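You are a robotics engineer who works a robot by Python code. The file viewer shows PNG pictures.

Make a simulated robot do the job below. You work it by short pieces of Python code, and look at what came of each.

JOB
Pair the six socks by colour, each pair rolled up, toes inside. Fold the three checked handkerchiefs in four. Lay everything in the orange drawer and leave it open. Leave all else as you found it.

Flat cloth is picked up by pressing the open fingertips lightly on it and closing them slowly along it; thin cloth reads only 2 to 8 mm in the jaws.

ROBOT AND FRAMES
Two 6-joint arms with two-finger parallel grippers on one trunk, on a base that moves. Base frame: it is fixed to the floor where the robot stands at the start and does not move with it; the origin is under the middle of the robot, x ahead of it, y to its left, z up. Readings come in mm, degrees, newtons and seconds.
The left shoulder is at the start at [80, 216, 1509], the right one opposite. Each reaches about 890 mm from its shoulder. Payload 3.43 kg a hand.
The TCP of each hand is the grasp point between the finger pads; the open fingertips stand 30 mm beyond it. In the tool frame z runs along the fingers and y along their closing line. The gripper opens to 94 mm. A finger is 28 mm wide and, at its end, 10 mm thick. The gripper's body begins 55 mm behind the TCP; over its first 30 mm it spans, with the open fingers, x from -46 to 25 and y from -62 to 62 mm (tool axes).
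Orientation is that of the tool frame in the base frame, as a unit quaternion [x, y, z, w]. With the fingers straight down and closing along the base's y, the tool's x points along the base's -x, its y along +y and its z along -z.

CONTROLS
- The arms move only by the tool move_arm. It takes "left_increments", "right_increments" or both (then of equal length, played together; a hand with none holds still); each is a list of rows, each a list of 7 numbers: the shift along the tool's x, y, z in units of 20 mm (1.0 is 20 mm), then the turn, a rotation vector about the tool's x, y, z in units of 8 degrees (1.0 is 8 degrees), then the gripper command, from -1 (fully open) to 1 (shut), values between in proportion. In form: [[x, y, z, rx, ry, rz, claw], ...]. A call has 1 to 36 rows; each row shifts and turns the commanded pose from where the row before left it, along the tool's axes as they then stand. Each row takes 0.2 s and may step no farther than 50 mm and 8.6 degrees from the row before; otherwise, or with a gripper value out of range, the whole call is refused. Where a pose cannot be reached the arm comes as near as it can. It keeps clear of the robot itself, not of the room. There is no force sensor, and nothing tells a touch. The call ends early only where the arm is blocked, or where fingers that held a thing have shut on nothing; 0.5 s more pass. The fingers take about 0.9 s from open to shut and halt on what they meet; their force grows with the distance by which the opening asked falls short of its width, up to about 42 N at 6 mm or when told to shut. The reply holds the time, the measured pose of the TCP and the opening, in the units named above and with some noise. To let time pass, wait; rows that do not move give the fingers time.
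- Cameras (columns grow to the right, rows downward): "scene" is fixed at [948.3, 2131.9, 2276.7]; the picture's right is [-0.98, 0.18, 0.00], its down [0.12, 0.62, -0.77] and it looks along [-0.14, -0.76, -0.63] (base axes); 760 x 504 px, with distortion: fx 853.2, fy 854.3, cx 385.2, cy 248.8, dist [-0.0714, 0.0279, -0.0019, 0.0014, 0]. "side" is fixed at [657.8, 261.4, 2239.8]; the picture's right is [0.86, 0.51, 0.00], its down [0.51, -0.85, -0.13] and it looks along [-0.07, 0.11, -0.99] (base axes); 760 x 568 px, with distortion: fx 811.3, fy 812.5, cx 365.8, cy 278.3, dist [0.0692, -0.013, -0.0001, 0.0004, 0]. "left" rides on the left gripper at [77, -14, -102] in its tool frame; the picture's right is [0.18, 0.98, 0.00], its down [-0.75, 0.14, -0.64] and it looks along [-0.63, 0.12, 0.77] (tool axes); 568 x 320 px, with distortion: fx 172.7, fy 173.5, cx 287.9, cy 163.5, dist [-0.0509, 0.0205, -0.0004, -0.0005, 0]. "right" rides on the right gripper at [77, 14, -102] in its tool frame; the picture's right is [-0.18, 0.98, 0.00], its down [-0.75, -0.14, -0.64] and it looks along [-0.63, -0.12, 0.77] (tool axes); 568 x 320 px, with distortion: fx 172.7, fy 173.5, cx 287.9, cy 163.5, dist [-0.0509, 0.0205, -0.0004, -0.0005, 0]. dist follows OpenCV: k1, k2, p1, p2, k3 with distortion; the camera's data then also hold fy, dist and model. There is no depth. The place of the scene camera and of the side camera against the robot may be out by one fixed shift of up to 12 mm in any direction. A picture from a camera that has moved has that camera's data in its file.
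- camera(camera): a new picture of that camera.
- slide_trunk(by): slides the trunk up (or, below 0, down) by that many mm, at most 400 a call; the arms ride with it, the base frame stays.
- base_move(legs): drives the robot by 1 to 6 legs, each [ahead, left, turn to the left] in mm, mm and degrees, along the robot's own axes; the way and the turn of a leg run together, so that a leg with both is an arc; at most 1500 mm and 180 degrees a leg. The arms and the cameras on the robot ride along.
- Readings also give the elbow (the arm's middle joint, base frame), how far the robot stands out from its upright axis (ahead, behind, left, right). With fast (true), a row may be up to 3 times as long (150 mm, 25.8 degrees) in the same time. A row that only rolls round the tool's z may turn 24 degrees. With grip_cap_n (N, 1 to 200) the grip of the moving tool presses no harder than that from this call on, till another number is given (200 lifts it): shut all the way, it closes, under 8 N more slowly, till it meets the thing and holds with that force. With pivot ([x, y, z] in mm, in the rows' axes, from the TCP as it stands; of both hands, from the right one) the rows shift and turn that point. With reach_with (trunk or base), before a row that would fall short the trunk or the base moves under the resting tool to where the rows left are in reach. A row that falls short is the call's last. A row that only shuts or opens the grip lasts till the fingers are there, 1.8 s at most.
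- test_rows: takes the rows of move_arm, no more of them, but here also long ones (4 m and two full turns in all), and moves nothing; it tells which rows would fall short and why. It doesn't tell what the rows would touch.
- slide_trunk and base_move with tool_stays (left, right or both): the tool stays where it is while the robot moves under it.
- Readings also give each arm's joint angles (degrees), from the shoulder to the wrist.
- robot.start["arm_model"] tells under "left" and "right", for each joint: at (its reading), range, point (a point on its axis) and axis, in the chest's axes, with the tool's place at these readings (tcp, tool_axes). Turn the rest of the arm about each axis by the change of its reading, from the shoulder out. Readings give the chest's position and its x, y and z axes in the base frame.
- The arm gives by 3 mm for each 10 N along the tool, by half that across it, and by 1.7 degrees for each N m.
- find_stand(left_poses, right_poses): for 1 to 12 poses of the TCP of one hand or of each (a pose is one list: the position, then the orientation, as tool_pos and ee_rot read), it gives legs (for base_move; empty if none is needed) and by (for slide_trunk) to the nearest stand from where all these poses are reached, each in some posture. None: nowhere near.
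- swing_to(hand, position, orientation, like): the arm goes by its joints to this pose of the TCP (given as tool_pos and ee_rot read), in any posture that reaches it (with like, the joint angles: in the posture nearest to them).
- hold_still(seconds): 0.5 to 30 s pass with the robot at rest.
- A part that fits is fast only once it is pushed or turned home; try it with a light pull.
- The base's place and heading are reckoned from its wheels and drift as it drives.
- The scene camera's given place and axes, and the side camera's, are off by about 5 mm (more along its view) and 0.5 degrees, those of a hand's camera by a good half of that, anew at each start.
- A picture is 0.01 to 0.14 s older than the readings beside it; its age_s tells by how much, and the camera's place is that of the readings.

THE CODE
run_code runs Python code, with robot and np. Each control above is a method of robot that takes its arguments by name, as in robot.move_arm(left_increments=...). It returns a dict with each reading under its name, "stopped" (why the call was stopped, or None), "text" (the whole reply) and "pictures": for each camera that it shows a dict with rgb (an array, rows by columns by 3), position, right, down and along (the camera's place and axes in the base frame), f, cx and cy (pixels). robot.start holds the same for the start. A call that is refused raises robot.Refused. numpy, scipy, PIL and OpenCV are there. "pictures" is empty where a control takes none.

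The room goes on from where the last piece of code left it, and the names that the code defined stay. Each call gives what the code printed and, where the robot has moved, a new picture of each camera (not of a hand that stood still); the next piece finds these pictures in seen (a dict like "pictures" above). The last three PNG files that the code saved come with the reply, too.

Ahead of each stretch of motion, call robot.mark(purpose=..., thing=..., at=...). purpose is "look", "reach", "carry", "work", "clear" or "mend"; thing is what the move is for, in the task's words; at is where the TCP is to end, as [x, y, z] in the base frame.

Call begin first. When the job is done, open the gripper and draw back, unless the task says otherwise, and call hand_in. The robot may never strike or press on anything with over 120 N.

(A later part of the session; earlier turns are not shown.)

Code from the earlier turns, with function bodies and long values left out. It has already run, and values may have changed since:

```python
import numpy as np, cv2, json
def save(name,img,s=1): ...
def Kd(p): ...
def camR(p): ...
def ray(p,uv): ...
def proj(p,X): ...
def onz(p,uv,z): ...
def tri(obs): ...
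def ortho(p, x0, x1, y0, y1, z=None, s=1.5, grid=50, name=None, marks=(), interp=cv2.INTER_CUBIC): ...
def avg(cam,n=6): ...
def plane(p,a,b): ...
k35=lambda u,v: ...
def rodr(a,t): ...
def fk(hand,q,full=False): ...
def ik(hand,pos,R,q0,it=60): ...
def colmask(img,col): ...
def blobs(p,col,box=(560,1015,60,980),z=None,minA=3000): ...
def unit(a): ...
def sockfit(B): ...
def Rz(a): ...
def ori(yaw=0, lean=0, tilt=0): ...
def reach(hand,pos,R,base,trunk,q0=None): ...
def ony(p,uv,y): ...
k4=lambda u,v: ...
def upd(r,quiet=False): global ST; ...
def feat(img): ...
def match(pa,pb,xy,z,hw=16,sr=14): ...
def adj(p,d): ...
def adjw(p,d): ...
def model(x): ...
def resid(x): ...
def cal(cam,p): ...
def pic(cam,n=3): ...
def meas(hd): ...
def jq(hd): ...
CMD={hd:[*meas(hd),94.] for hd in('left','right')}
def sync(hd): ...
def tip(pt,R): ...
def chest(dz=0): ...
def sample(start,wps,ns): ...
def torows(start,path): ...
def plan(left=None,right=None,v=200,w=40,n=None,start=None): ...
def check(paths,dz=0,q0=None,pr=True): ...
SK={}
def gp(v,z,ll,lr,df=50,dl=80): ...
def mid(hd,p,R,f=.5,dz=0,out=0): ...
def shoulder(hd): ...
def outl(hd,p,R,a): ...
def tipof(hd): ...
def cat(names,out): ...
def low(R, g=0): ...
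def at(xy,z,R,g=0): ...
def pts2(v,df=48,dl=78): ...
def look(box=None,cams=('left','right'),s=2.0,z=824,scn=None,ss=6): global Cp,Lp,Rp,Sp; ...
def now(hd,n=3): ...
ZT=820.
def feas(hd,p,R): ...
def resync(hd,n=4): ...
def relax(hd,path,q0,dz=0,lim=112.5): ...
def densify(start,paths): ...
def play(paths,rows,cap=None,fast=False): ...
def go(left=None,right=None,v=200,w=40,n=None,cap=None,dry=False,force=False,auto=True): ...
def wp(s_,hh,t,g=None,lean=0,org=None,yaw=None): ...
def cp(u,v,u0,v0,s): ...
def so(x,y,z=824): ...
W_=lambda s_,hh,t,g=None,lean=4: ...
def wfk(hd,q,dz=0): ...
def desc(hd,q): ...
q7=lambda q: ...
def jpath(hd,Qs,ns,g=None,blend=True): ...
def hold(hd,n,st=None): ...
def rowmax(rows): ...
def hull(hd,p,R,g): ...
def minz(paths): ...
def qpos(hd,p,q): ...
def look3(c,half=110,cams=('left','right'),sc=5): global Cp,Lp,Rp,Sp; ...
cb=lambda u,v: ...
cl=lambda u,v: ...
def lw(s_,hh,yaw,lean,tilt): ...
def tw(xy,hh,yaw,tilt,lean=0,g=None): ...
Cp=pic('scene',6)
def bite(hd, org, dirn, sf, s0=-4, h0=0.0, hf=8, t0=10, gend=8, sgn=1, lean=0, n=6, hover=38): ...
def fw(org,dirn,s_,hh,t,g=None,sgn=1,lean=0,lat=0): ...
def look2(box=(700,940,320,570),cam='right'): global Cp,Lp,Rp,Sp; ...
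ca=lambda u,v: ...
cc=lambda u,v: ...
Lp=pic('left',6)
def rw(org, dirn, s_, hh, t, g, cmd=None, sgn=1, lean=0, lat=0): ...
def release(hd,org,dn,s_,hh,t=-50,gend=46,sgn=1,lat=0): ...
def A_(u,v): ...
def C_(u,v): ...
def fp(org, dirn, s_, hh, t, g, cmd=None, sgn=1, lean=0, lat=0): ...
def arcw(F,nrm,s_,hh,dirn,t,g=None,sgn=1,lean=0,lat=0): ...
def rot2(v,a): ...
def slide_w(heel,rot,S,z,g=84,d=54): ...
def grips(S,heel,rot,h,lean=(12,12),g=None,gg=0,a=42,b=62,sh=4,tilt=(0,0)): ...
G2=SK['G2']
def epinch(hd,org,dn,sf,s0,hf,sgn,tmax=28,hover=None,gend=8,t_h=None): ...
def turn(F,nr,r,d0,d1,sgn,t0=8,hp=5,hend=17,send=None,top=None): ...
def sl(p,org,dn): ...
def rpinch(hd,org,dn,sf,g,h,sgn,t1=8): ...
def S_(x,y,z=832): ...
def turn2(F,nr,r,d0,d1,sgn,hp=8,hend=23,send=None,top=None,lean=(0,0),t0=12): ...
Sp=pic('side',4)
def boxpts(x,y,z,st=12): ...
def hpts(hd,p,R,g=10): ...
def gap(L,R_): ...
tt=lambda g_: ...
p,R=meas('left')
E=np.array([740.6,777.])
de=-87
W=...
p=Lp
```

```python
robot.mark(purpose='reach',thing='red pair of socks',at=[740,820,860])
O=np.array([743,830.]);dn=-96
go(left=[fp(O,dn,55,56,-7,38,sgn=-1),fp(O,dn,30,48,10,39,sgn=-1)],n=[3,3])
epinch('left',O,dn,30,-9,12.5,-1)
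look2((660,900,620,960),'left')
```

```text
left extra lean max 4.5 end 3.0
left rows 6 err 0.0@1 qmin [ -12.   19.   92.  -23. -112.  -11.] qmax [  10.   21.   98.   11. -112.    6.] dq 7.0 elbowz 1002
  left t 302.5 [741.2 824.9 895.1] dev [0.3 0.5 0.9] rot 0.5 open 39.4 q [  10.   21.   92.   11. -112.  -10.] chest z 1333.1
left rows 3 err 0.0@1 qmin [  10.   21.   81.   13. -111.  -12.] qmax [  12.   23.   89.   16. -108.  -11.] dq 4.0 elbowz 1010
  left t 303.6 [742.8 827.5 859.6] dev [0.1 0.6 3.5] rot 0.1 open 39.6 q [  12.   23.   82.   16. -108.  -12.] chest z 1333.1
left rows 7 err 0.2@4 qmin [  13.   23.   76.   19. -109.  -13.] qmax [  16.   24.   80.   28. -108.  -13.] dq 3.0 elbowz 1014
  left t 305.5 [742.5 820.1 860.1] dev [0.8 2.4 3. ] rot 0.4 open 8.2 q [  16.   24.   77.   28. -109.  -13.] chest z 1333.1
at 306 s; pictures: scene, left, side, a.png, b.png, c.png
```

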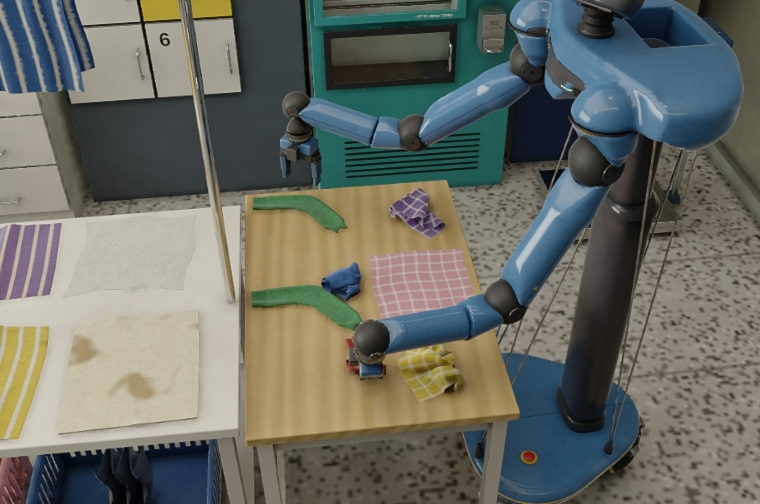

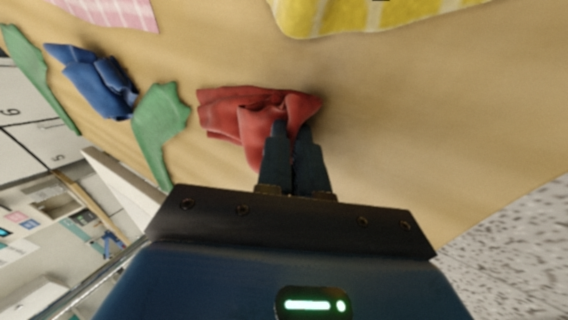

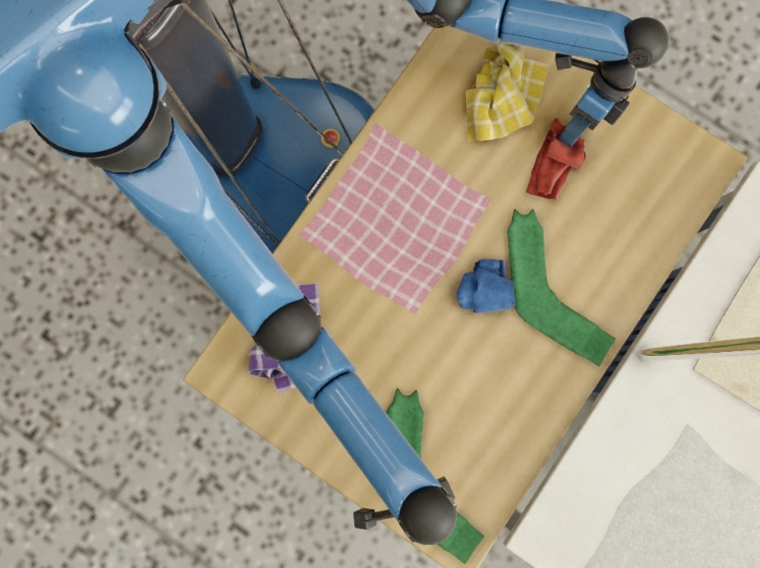

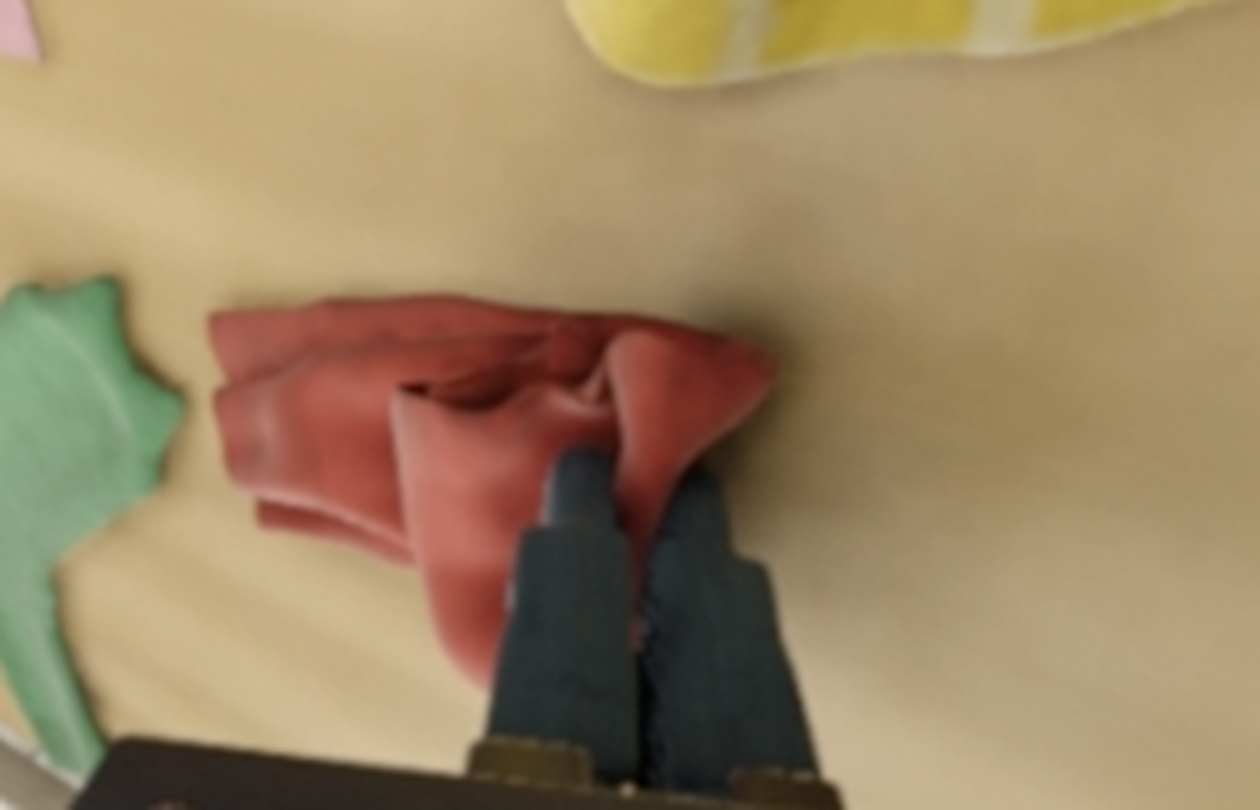

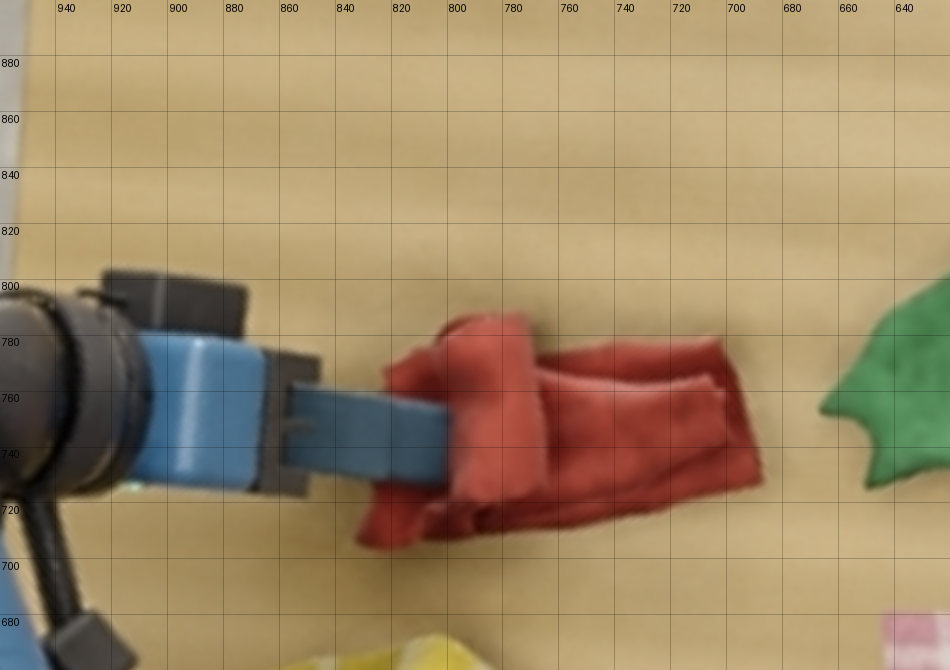

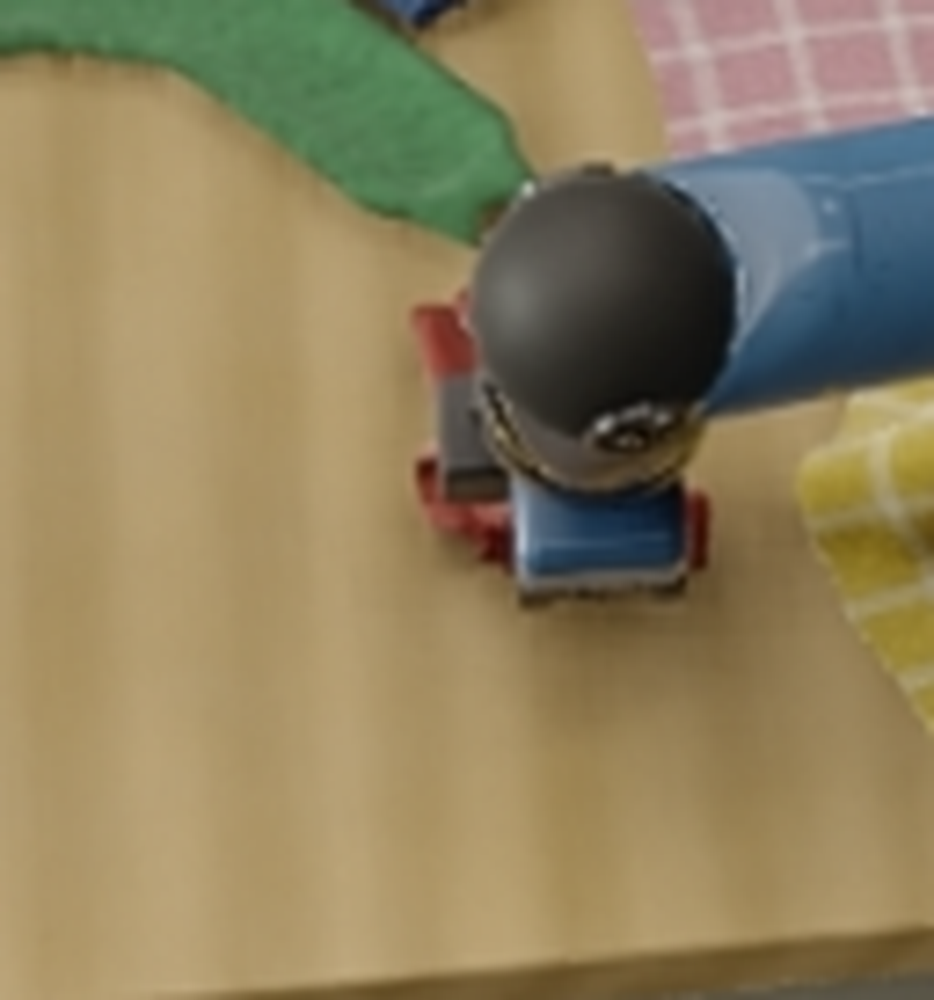

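```python
robot.mark(purpose='work',thing='red pair of socks',at=[757,690,865])
F=np.array([748,761.]);nr=-83
W=turn2(F,nr,45,-96,-78,-1,hp=12,hend=25,send=50,t0=20)
go(left=W,n=[2,2,3,3,2])
look2((660,900,580,920),'left')
```

```text
left extra lean max 4.5 end 0.0
left rows 13 err 0.2@11 qmin [ -24.   21.   37.  -39. -112.  -10.] qmax [  13.   43.   92.   21. -109.   34.] dq 17.0 elbowz 1009
  left t 308.6 [759.9 690.7 866.6] dev [1.2 1.1 1.5] rot 0.4 open 7.2 q [ -24.   43.   38.  -39. -110.   34.] chest z 1333.1
at 310 s; pictures: scene, left, side, a.png, b.png, c.png
```

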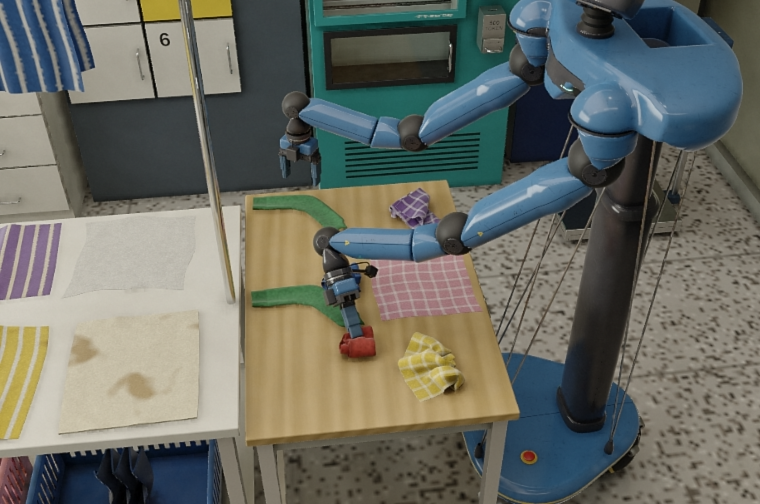

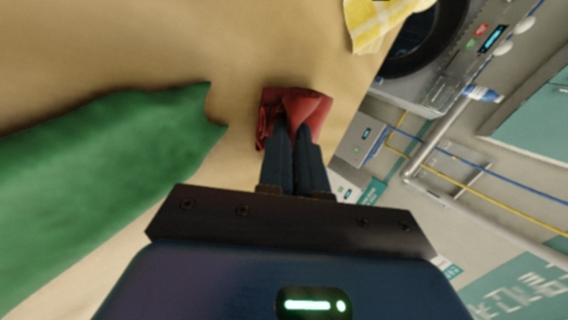

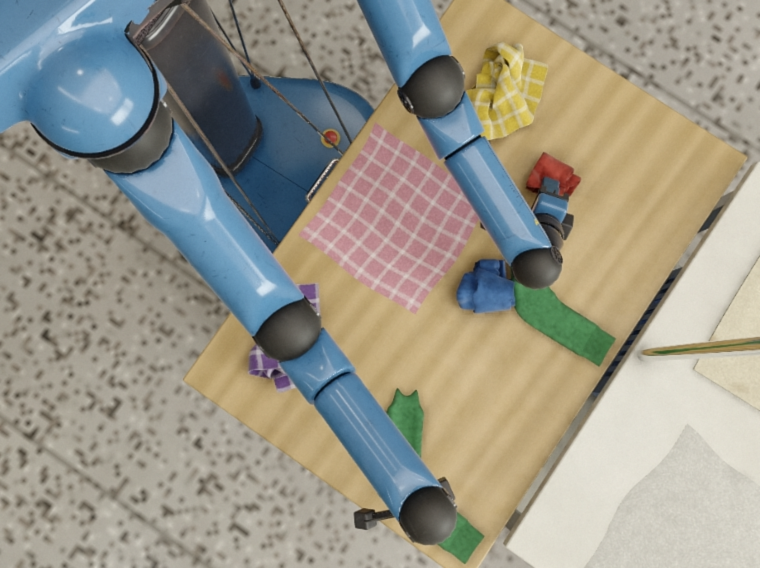

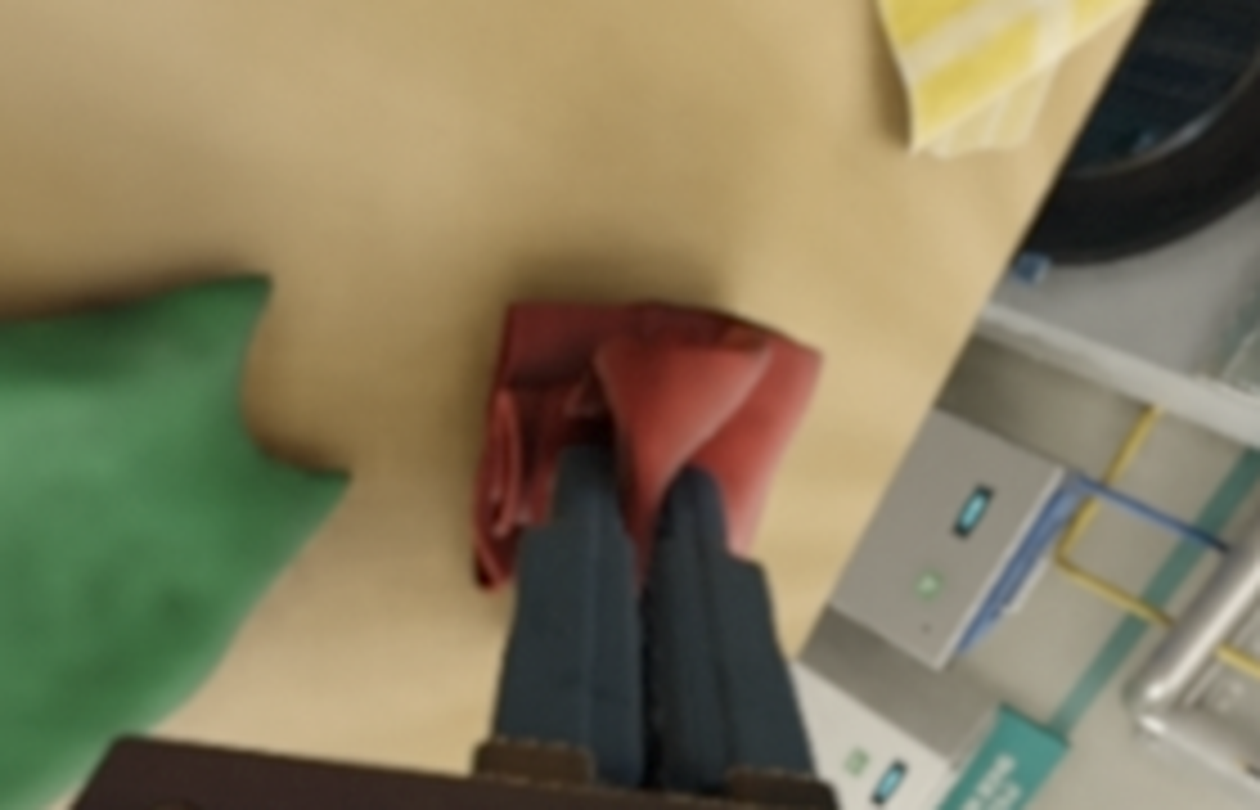

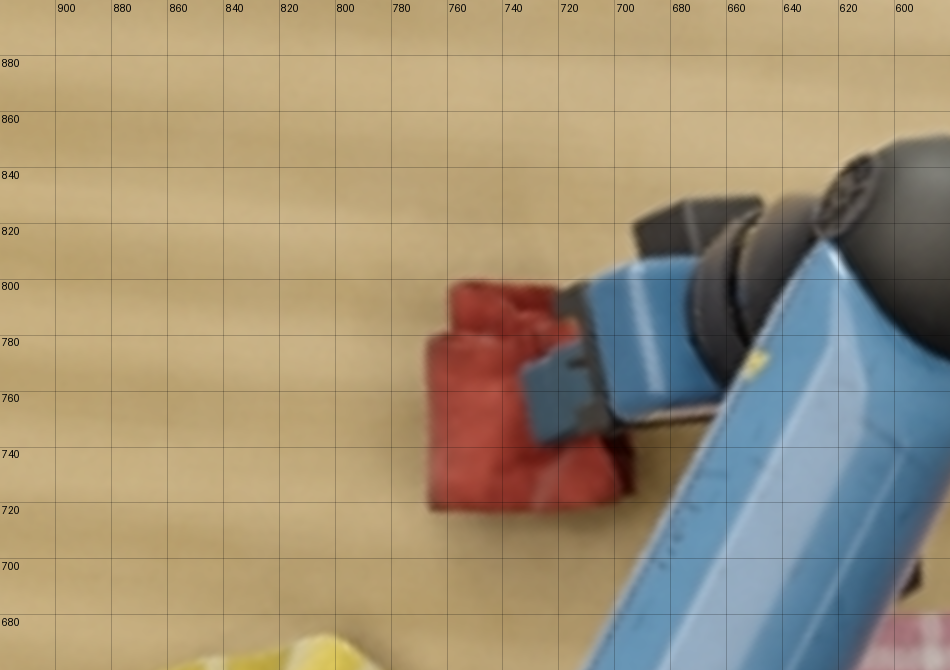

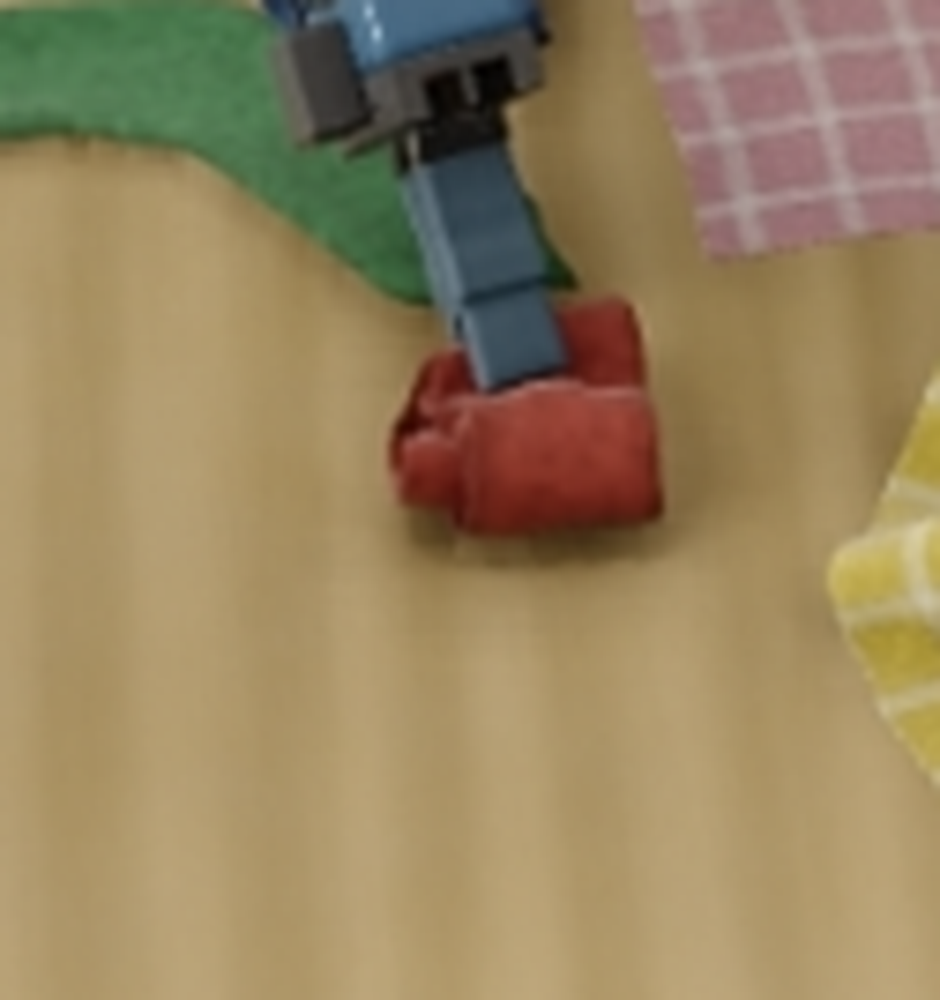

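```python
robot.mark(purpose='clear',thing='red pair of socks',at=[765,665,915])
p,R=CMD['left'][:2];E=(p+30*R[:,2])[:2];de=-78;print(E)
W=[fw(E,de,5,22.5,-49,None,-1,3),fp(E,de,9,19,-48,16,18,-1,3),fp(E,de,17,20,-46,24,26,-1,3),fp(E,de,28,30,-39,32,None,-1,3),fp(E,de,42,54,-20,32,None,-1,5),fp(E,-70,62,66,0,32,None,-1,8)]
go(left=W,n=[1,2,2,2,2,3])
look2((660,900,580,920),'left')
```

```text
[754.1 711.4]
left extra lean max 3.0 end 0.0
left rows 13 err 0.2@0 qmin [ -26.   25.   39.  -41. -112.   25.] qmax [ -15.   41.   90.   -5. -108.   34.] dq 12.0 elbowz 1020
  left t 312.6 [765.8 667.9 917.6] dev [-0.1  1.2  1.9] rot 0.2 open 31.8 q [ -14.   25.   90.   -5. -108.   34.] chest z 1333.1
at 313 s; pictures: scene, left, side, a.png, b.png, c.png
```

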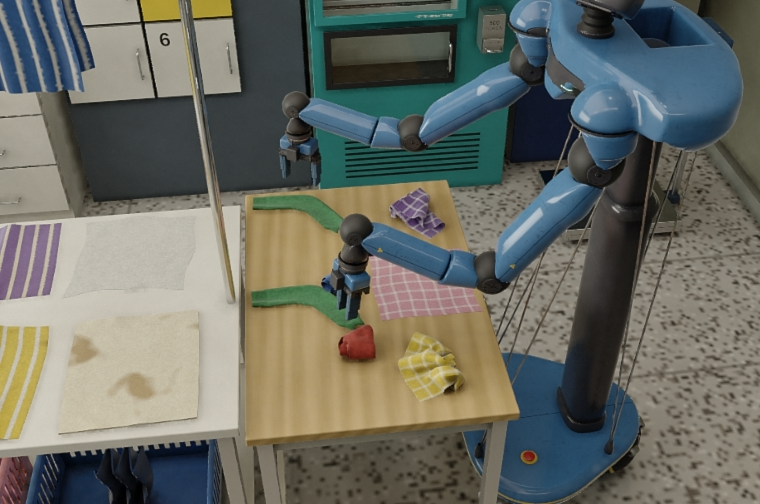

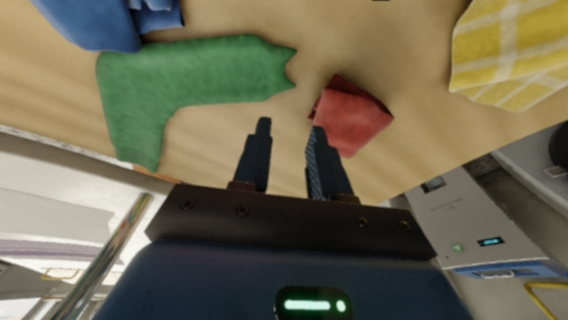

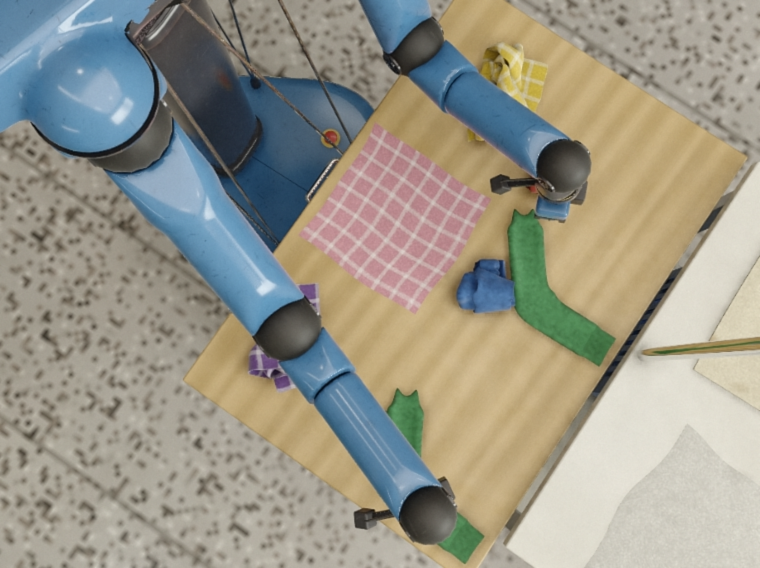

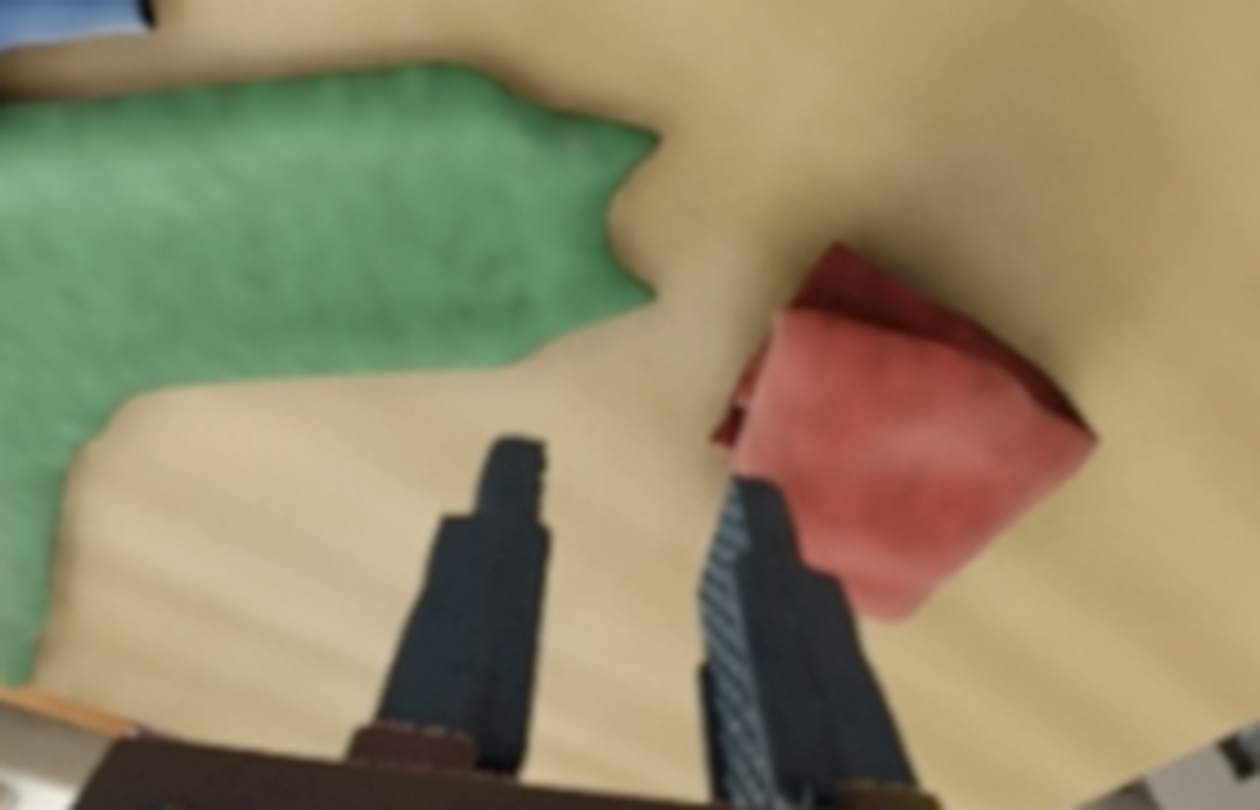

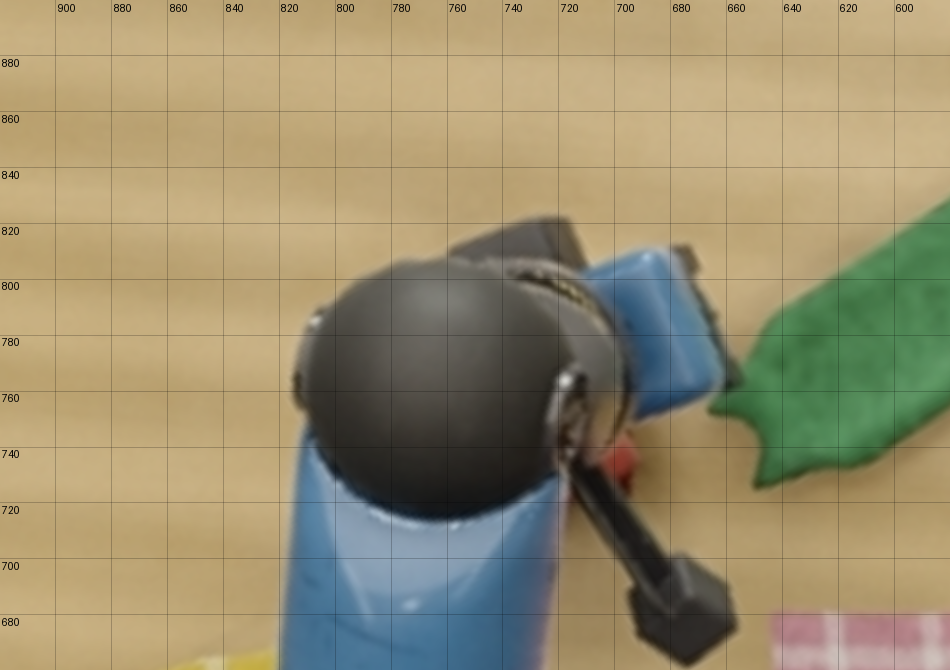

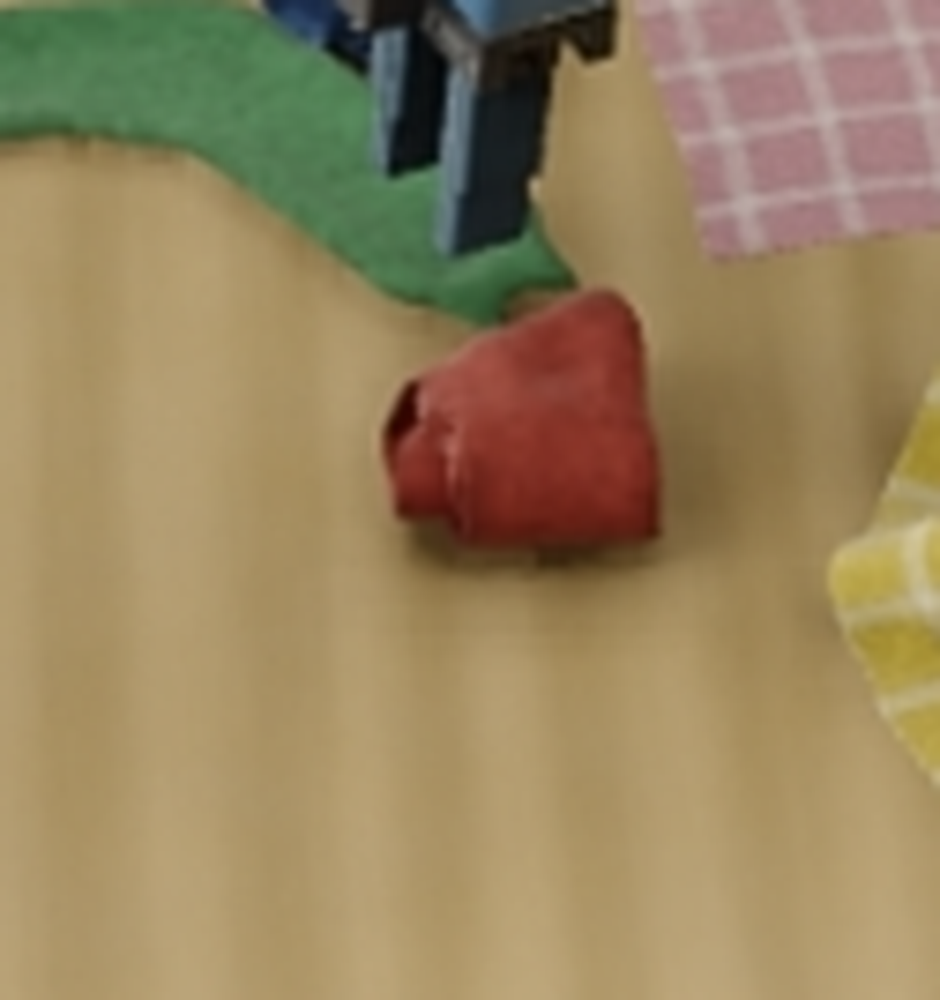

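```python
Sp=pic('side',4);ortho(Sp,640,1020,60,800,z=823,s=1.5,grid=20,name='b.png')
G1=SK['G1']
for dz in (0,-45):
    for nm,heel,rot in (('src',G1['heel'],0),('dst',(731,339),-86.)):
        for ln in ((0,0),(12,12),(12,20)):
            L,Rr=grips(G1,heel,rot,1,lean=ln,g=30)
            print(dz,nm,ln,L[0].round(),Rr[0].round(),relax('left',[L],jq('left'),dz)[1],relax('right',[Rr],jq('right'),dz)[1],'gap',np.round(gap(L,Rr)))
```

```text
0 src (0, 0) [762. 623. 851.] [926. 513. 851.] [0.] [16.5] gap 52.0
0 src (12, 12) [758. 629. 853.] [920. 513. 853.] [0.] [4.5] gap 59.0
0 src (12, 20) [758. 629. 853.] [916. 513. 854.] [0.] [0.] gap 48.0
0 dst (0, 0) [831. 418. 851.] [732. 246. 851.] [13.5] [0.] gap 52.0
0 dst (12, 12) [836. 421. 853.] [731. 252. 853.] [19.5] [0.] gap 59.0
0 dst (12, 20) [836. 421. 853.] [731. 256. 854.] [19.5] [0.] gap 48.0
-45 src (0, 0) [762. 623. 851.] [926. 513. 851.] [0.] [12.] gap 52.0
-45 src (12, 12) [758. 629. 853.] [920. 513. 853.] [0.] [0.] gap 59.0
-45 src (12, 20) [758. 629. 853.] [916. 513. 854.] [0.] [0.] gap 48.0
-45 dst (0, 0) [831. 418. 851.] [732. 246. 851.] [9.] [0.] gap 52.0
-45 dst (12, 12) [836. 421. 853.] [731. 252. 853.] [13.5] [0.] gap 59.0
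-45 dst (12, 20) [836. 421. 853.] [731. 256. 854.] [13.5] [0.] gap 48.0
at 313 s; pictures: b.png
```

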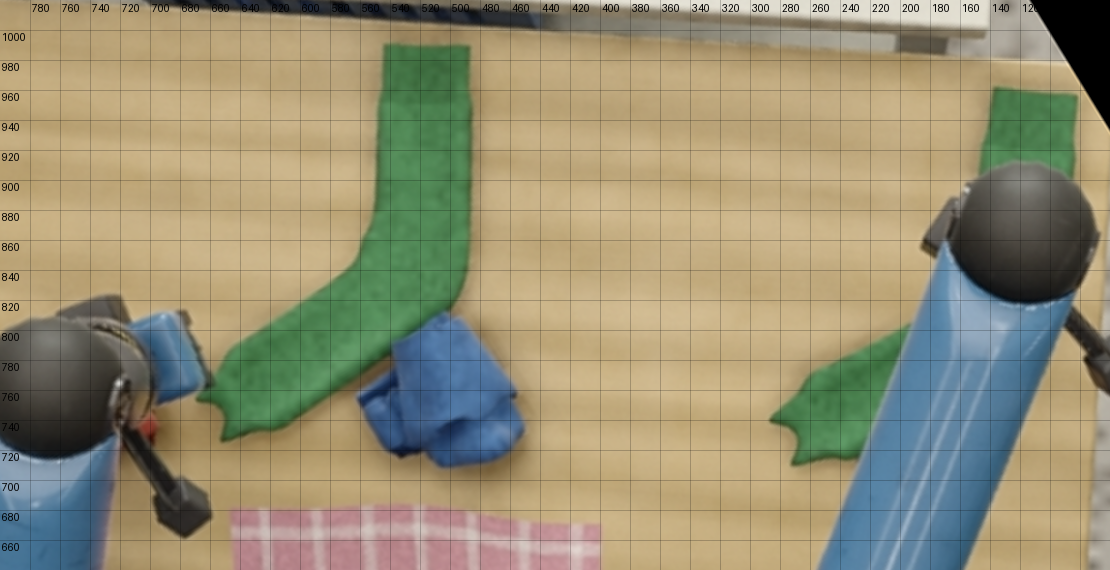

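```python
robot.mark(purpose='reach',thing='green sock',at=[818,148,850])
go(right=[slide_w(G2['heel'],0,G2,834),slide_w(G2['heel'],0,G2,820.3)],v=[200,60])
robot.mark(purpose='carry',thing='green sock',at=[753,329,850])
H0=G2['heel'];H1=np.array([731,339.])
W=[slide_w(H0+(H1-H0)*f,-81*f,G2,820.3) for f in (.15,.5,.85,1)]
go(right=W,v=[110,160,160,110],w=40)
robot.mark(purpose='clear',thing='green sock',at=[760,340,900])
go(right=[slide_w(H1,-81,G2,850)],v=120)
look((640,1020,120,700),cams=('right',),s=1.8)
```

```text
right rows 5 err 0.2@3 qmin [  19.   44.   43.    0. -102.  -76.] qmax [ 20.  45.  58.   0. -88. -76.] dq 6.0 elbowz 1099
  right t 313.8 [817.8 147.4 852.9] dev [-0.1 -0.7  2.6] rot 0.2 open 84.5 q [ 20.  45.  43.  -0. -88. -76.] chest z 1333.2
right rows 12 err 0.2@0 qmin [   2.   24.   46.    0. -104.  -69.] qmax [ 19.  43.  80.   0. -89.  22.] dq 9.0 elbowz 1017
  right t 316.7 [754.2 326.9 852.6] dev [ 0.3 -1.3  2.3] rot 0.3 open 84.5 q [   2.   24.   80.   -0. -104.   22.] chest z 1333.1
right rows 2 err 0.3@1 qmin [   2.   24.   82.   -0. -109.   22.] qmax [   2.   25.   84.    0. -106.   22.] dq 2.0 elbowz 1018
  right t 317.4 [753.8 327.6 880.2] dev [-0.1 -0.6  0.2] rot 0.3 open 84.5 q [   2.   24.   84.   -0. -109.   22.] chest z 1333.0
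at 317 s; pictures: scene, right, side, a.png, b.png, c.png
```

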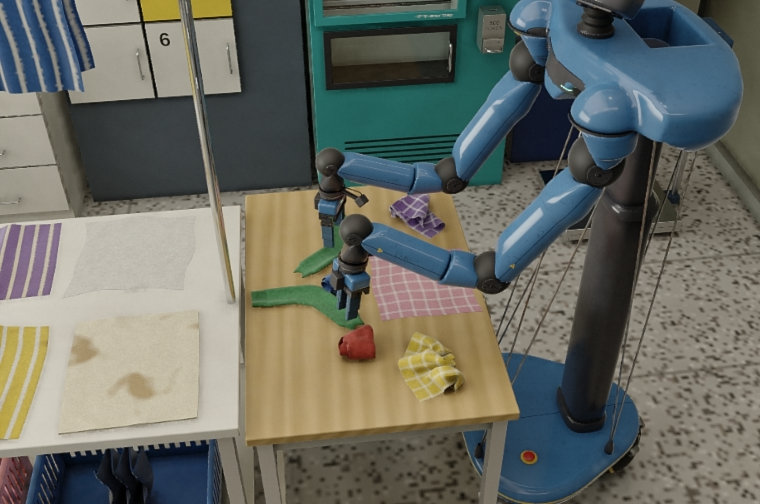

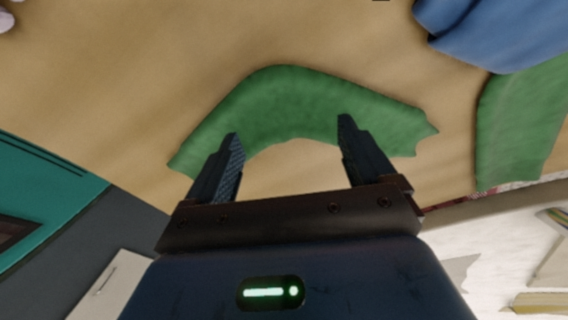

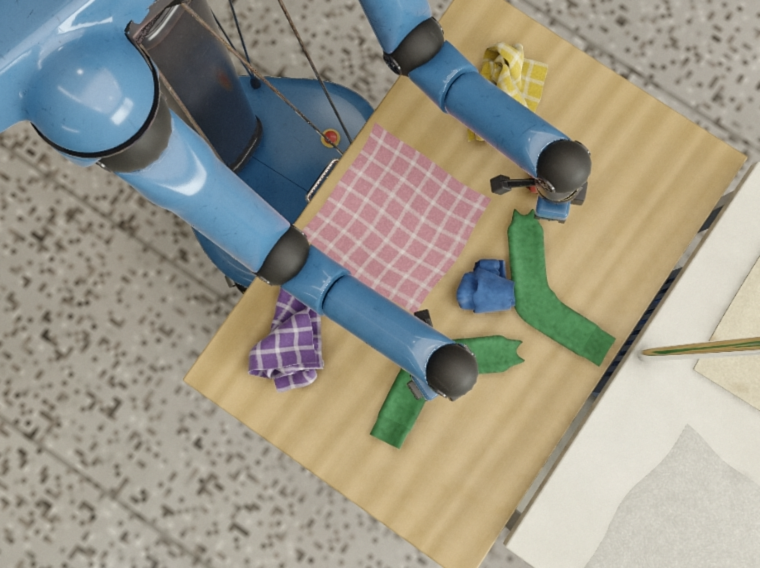

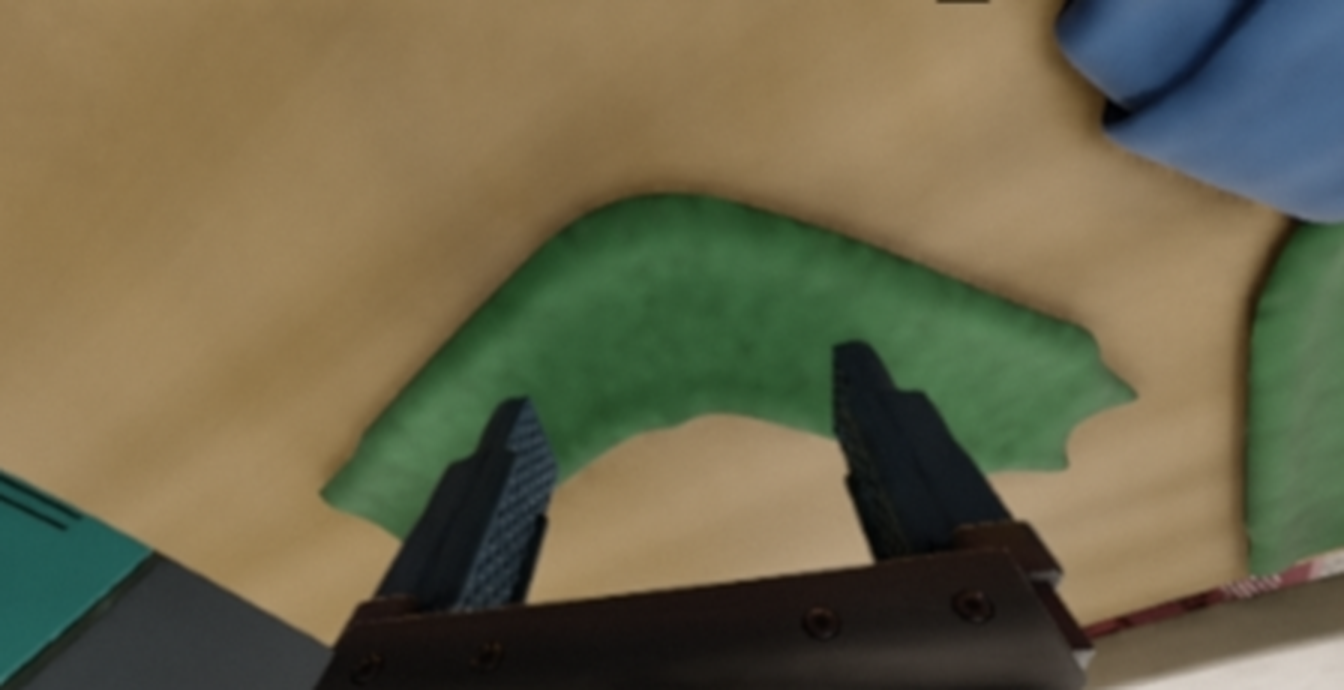

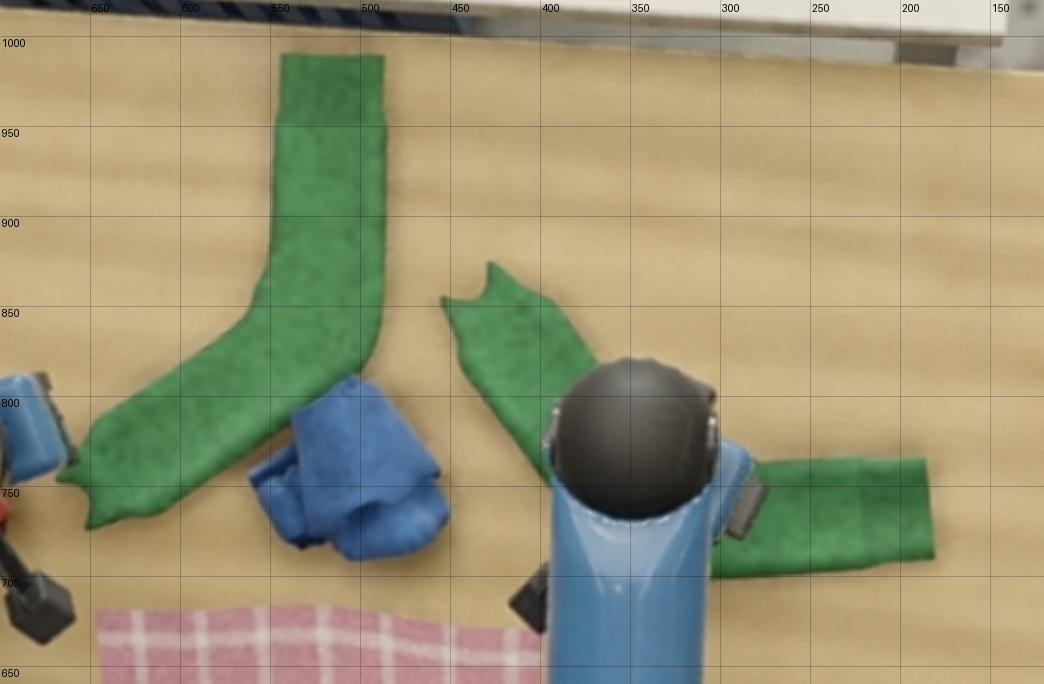

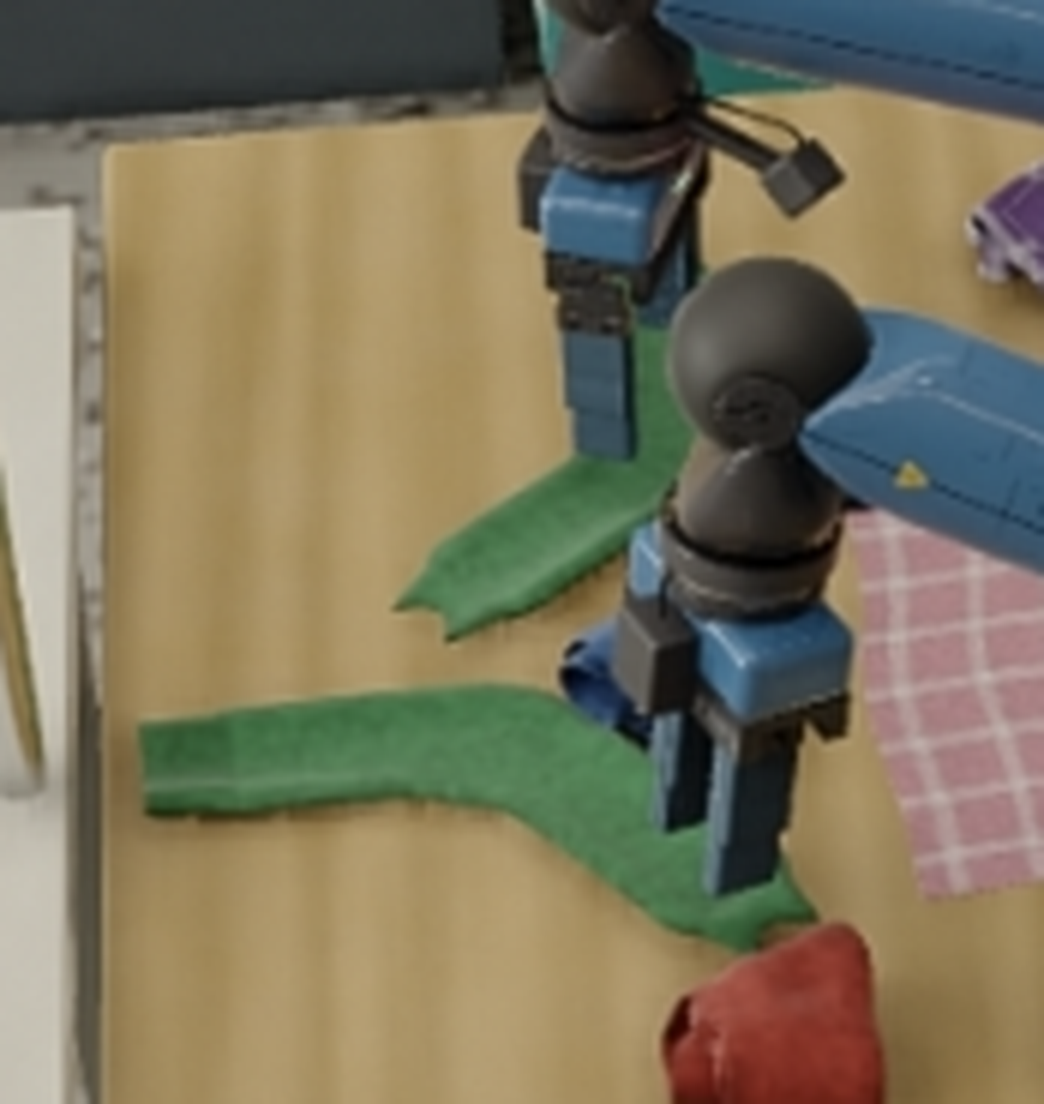

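```python
def gapmin(Lw,Rw,**k):
    paths,rows=plan(Lw,Rw,**k)
    for hd in paths:paths[hd],a=relax(hd,paths[hd],jq(hd))
    return np.round([gap(a,b) for a,b in zip(paths['left'],paths['right'])])
G1=dict(SK['G1']);G1['heel']=np.array([832.5,518.5])
ln=(8,18)
g1=grips(G1,G1['heel'],0,32,lean=ln,g=30,gg=30);g2=grips(G1,G1['heel'],0,.4,lean=ln,g=30,gg=30)
Rm=ori(-12,8);midR=(tip([850,410,ZT+55],Rm),Rm,55)
Rl=ori(-15,8);midL=(tip([768,645,ZT+58],Rl),Rl,31)
Lw=[midL,g1[0],g2[0]];Rw=[midR,g1[1],g2[1]]
print(gapmin(Lw,Rw,v=[220,200,70]))
go(left=Lw,right=Rw,v=[220,200,70],dry=True)
```

```text
[195. 180. 155. 125. 106.  89.  63.  47.  44.  44.  45.  45.  45.  45.]
left rows 14 err 0.3@12 qmin [ -15.   24.   80.   -4. -108.  -40.] qmax [-14.  25.  90.   5. -98.  27.] dq 7.0 elbowz 1016
right rows 14 err 0.3@13 qmin [ -16.   25.   28.   -5. -107.   17.] qmax [  1.  52.  84.  -0. -63.  20.] dq 6.0 elbowz 1020
at 317 s; pictures: none, as the robot has not moved
```

```python
robot.mark(purpose='reach',thing='green sock',at=g2[0][0].round().tolist())
go(left=Lw,right=Rw,v=[220,200,70])
c=[grips(G1,G1['heel'],0,h,lean=ln,g=g) for h,g in((.2,20),(.4,9),(1.0,0))]
go(left=[a[0] for a in c],right=[a[1] for a in c],n=[1,1,1])
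robot.mark(purpose='carry',thing='green sock',at=[810,430,905])
HD=np.array([729.8,339.]);out=np.array([-.87,.5])
c=[grips(G1,(839,520),-1,32,lean=(8,18)),grips(G1,(850,480),-14,88,lean=(6,18)),grips(G1,(800,395),-52,92,lean=(0,12)),grips(G1,HD+out*22,-85.9,66,lean=(0,8))]
Lw=[a[0] for a in c];Rw=[a[1] for a in c]
print(gapmin(Lw,Rw,v=[120,180,180,150]));print(go(left=Lw,right=Rw,v=[120,180,180,150],dry=True))
look((640,1020,120,700),s=1.8)
```

```text
left rows 14 err 0.3@12 qmin [ -15.   24.   80.   -4. -108.  -40.] qmax [-14.  25.  90.   5. -98.  27.] dq 7.0 elbowz 1016
right rows 14 err 0.3@13 qmin [ -16.   25.   28.   -5. -107.   17.] qmax [  1.  52.  84.  -0. -63.  20.] dq 6.0 elbowz 1020
  left t 320.9 [759.4 628.2 854.3] dev [0.5 1.2 2.2] rot 0.4 open 28.9 q [-15.  24.  80.   5. -98. -40.] chest z 1333.1
  right t 320.9 [916.6 512.2 855.1] dev [ 0.2 -0.7  1.8] rot 0.2 open 30.4 q [-16.  52.  28.  -5. -63.  17.] chest z 1333.1
left rows 3 err 0.2@1 qmin [-15.  24.  80.   5. -98. -40.] qmax [-15.  24.  80.   5. -97. -40.] dq 0.0 elbowz 1017
right rows 3 err 0.2@1 qmin [-16.  52.  27.  -5. -62.  17.] qmax [-16.  53.  27.  -5. -62.  17.] dq 0.0 elbowz 1142
  left t 324.7 [759.2 627.7 854.3] dev [0.3 0.7 1.6] rot 0.5 open 3.4 q [-15.  24.  80.   5. -98. -40.] chest z 1333.1
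  right t 324.7 [916.6 512.5 855.2] dev [ 0.2 -0.4  1.3] rot 0.2 open 2.9 q [-16.  52.  28.  -5. -63.  17.] chest z 1333.1
[45. 45. 39. 39. 41. 38. 37. 37. 38. 36. 35. 36. 39. 44. 50. 47.]
left extra lean max 1.5 end 1.5
right extra lean max 4.5 end 4.5
left rows 16 err 0.2@13 qmin [ -32.   24.   20.    0. -107. -110.] qmax [-14.  63.  82.   6. -83. -41.] dq 7.0 elbowz 1019
right rows 16 err 0.2@15 qmin [ -16.   17.   30.  -10. -112.   18.] qmax [  7.  52. 101.  -5. -65.  75.] dq 6.0 elbowz 999
True
at 325 s; pictures: scene, right, left, side, a.png, b.png, c.png
```

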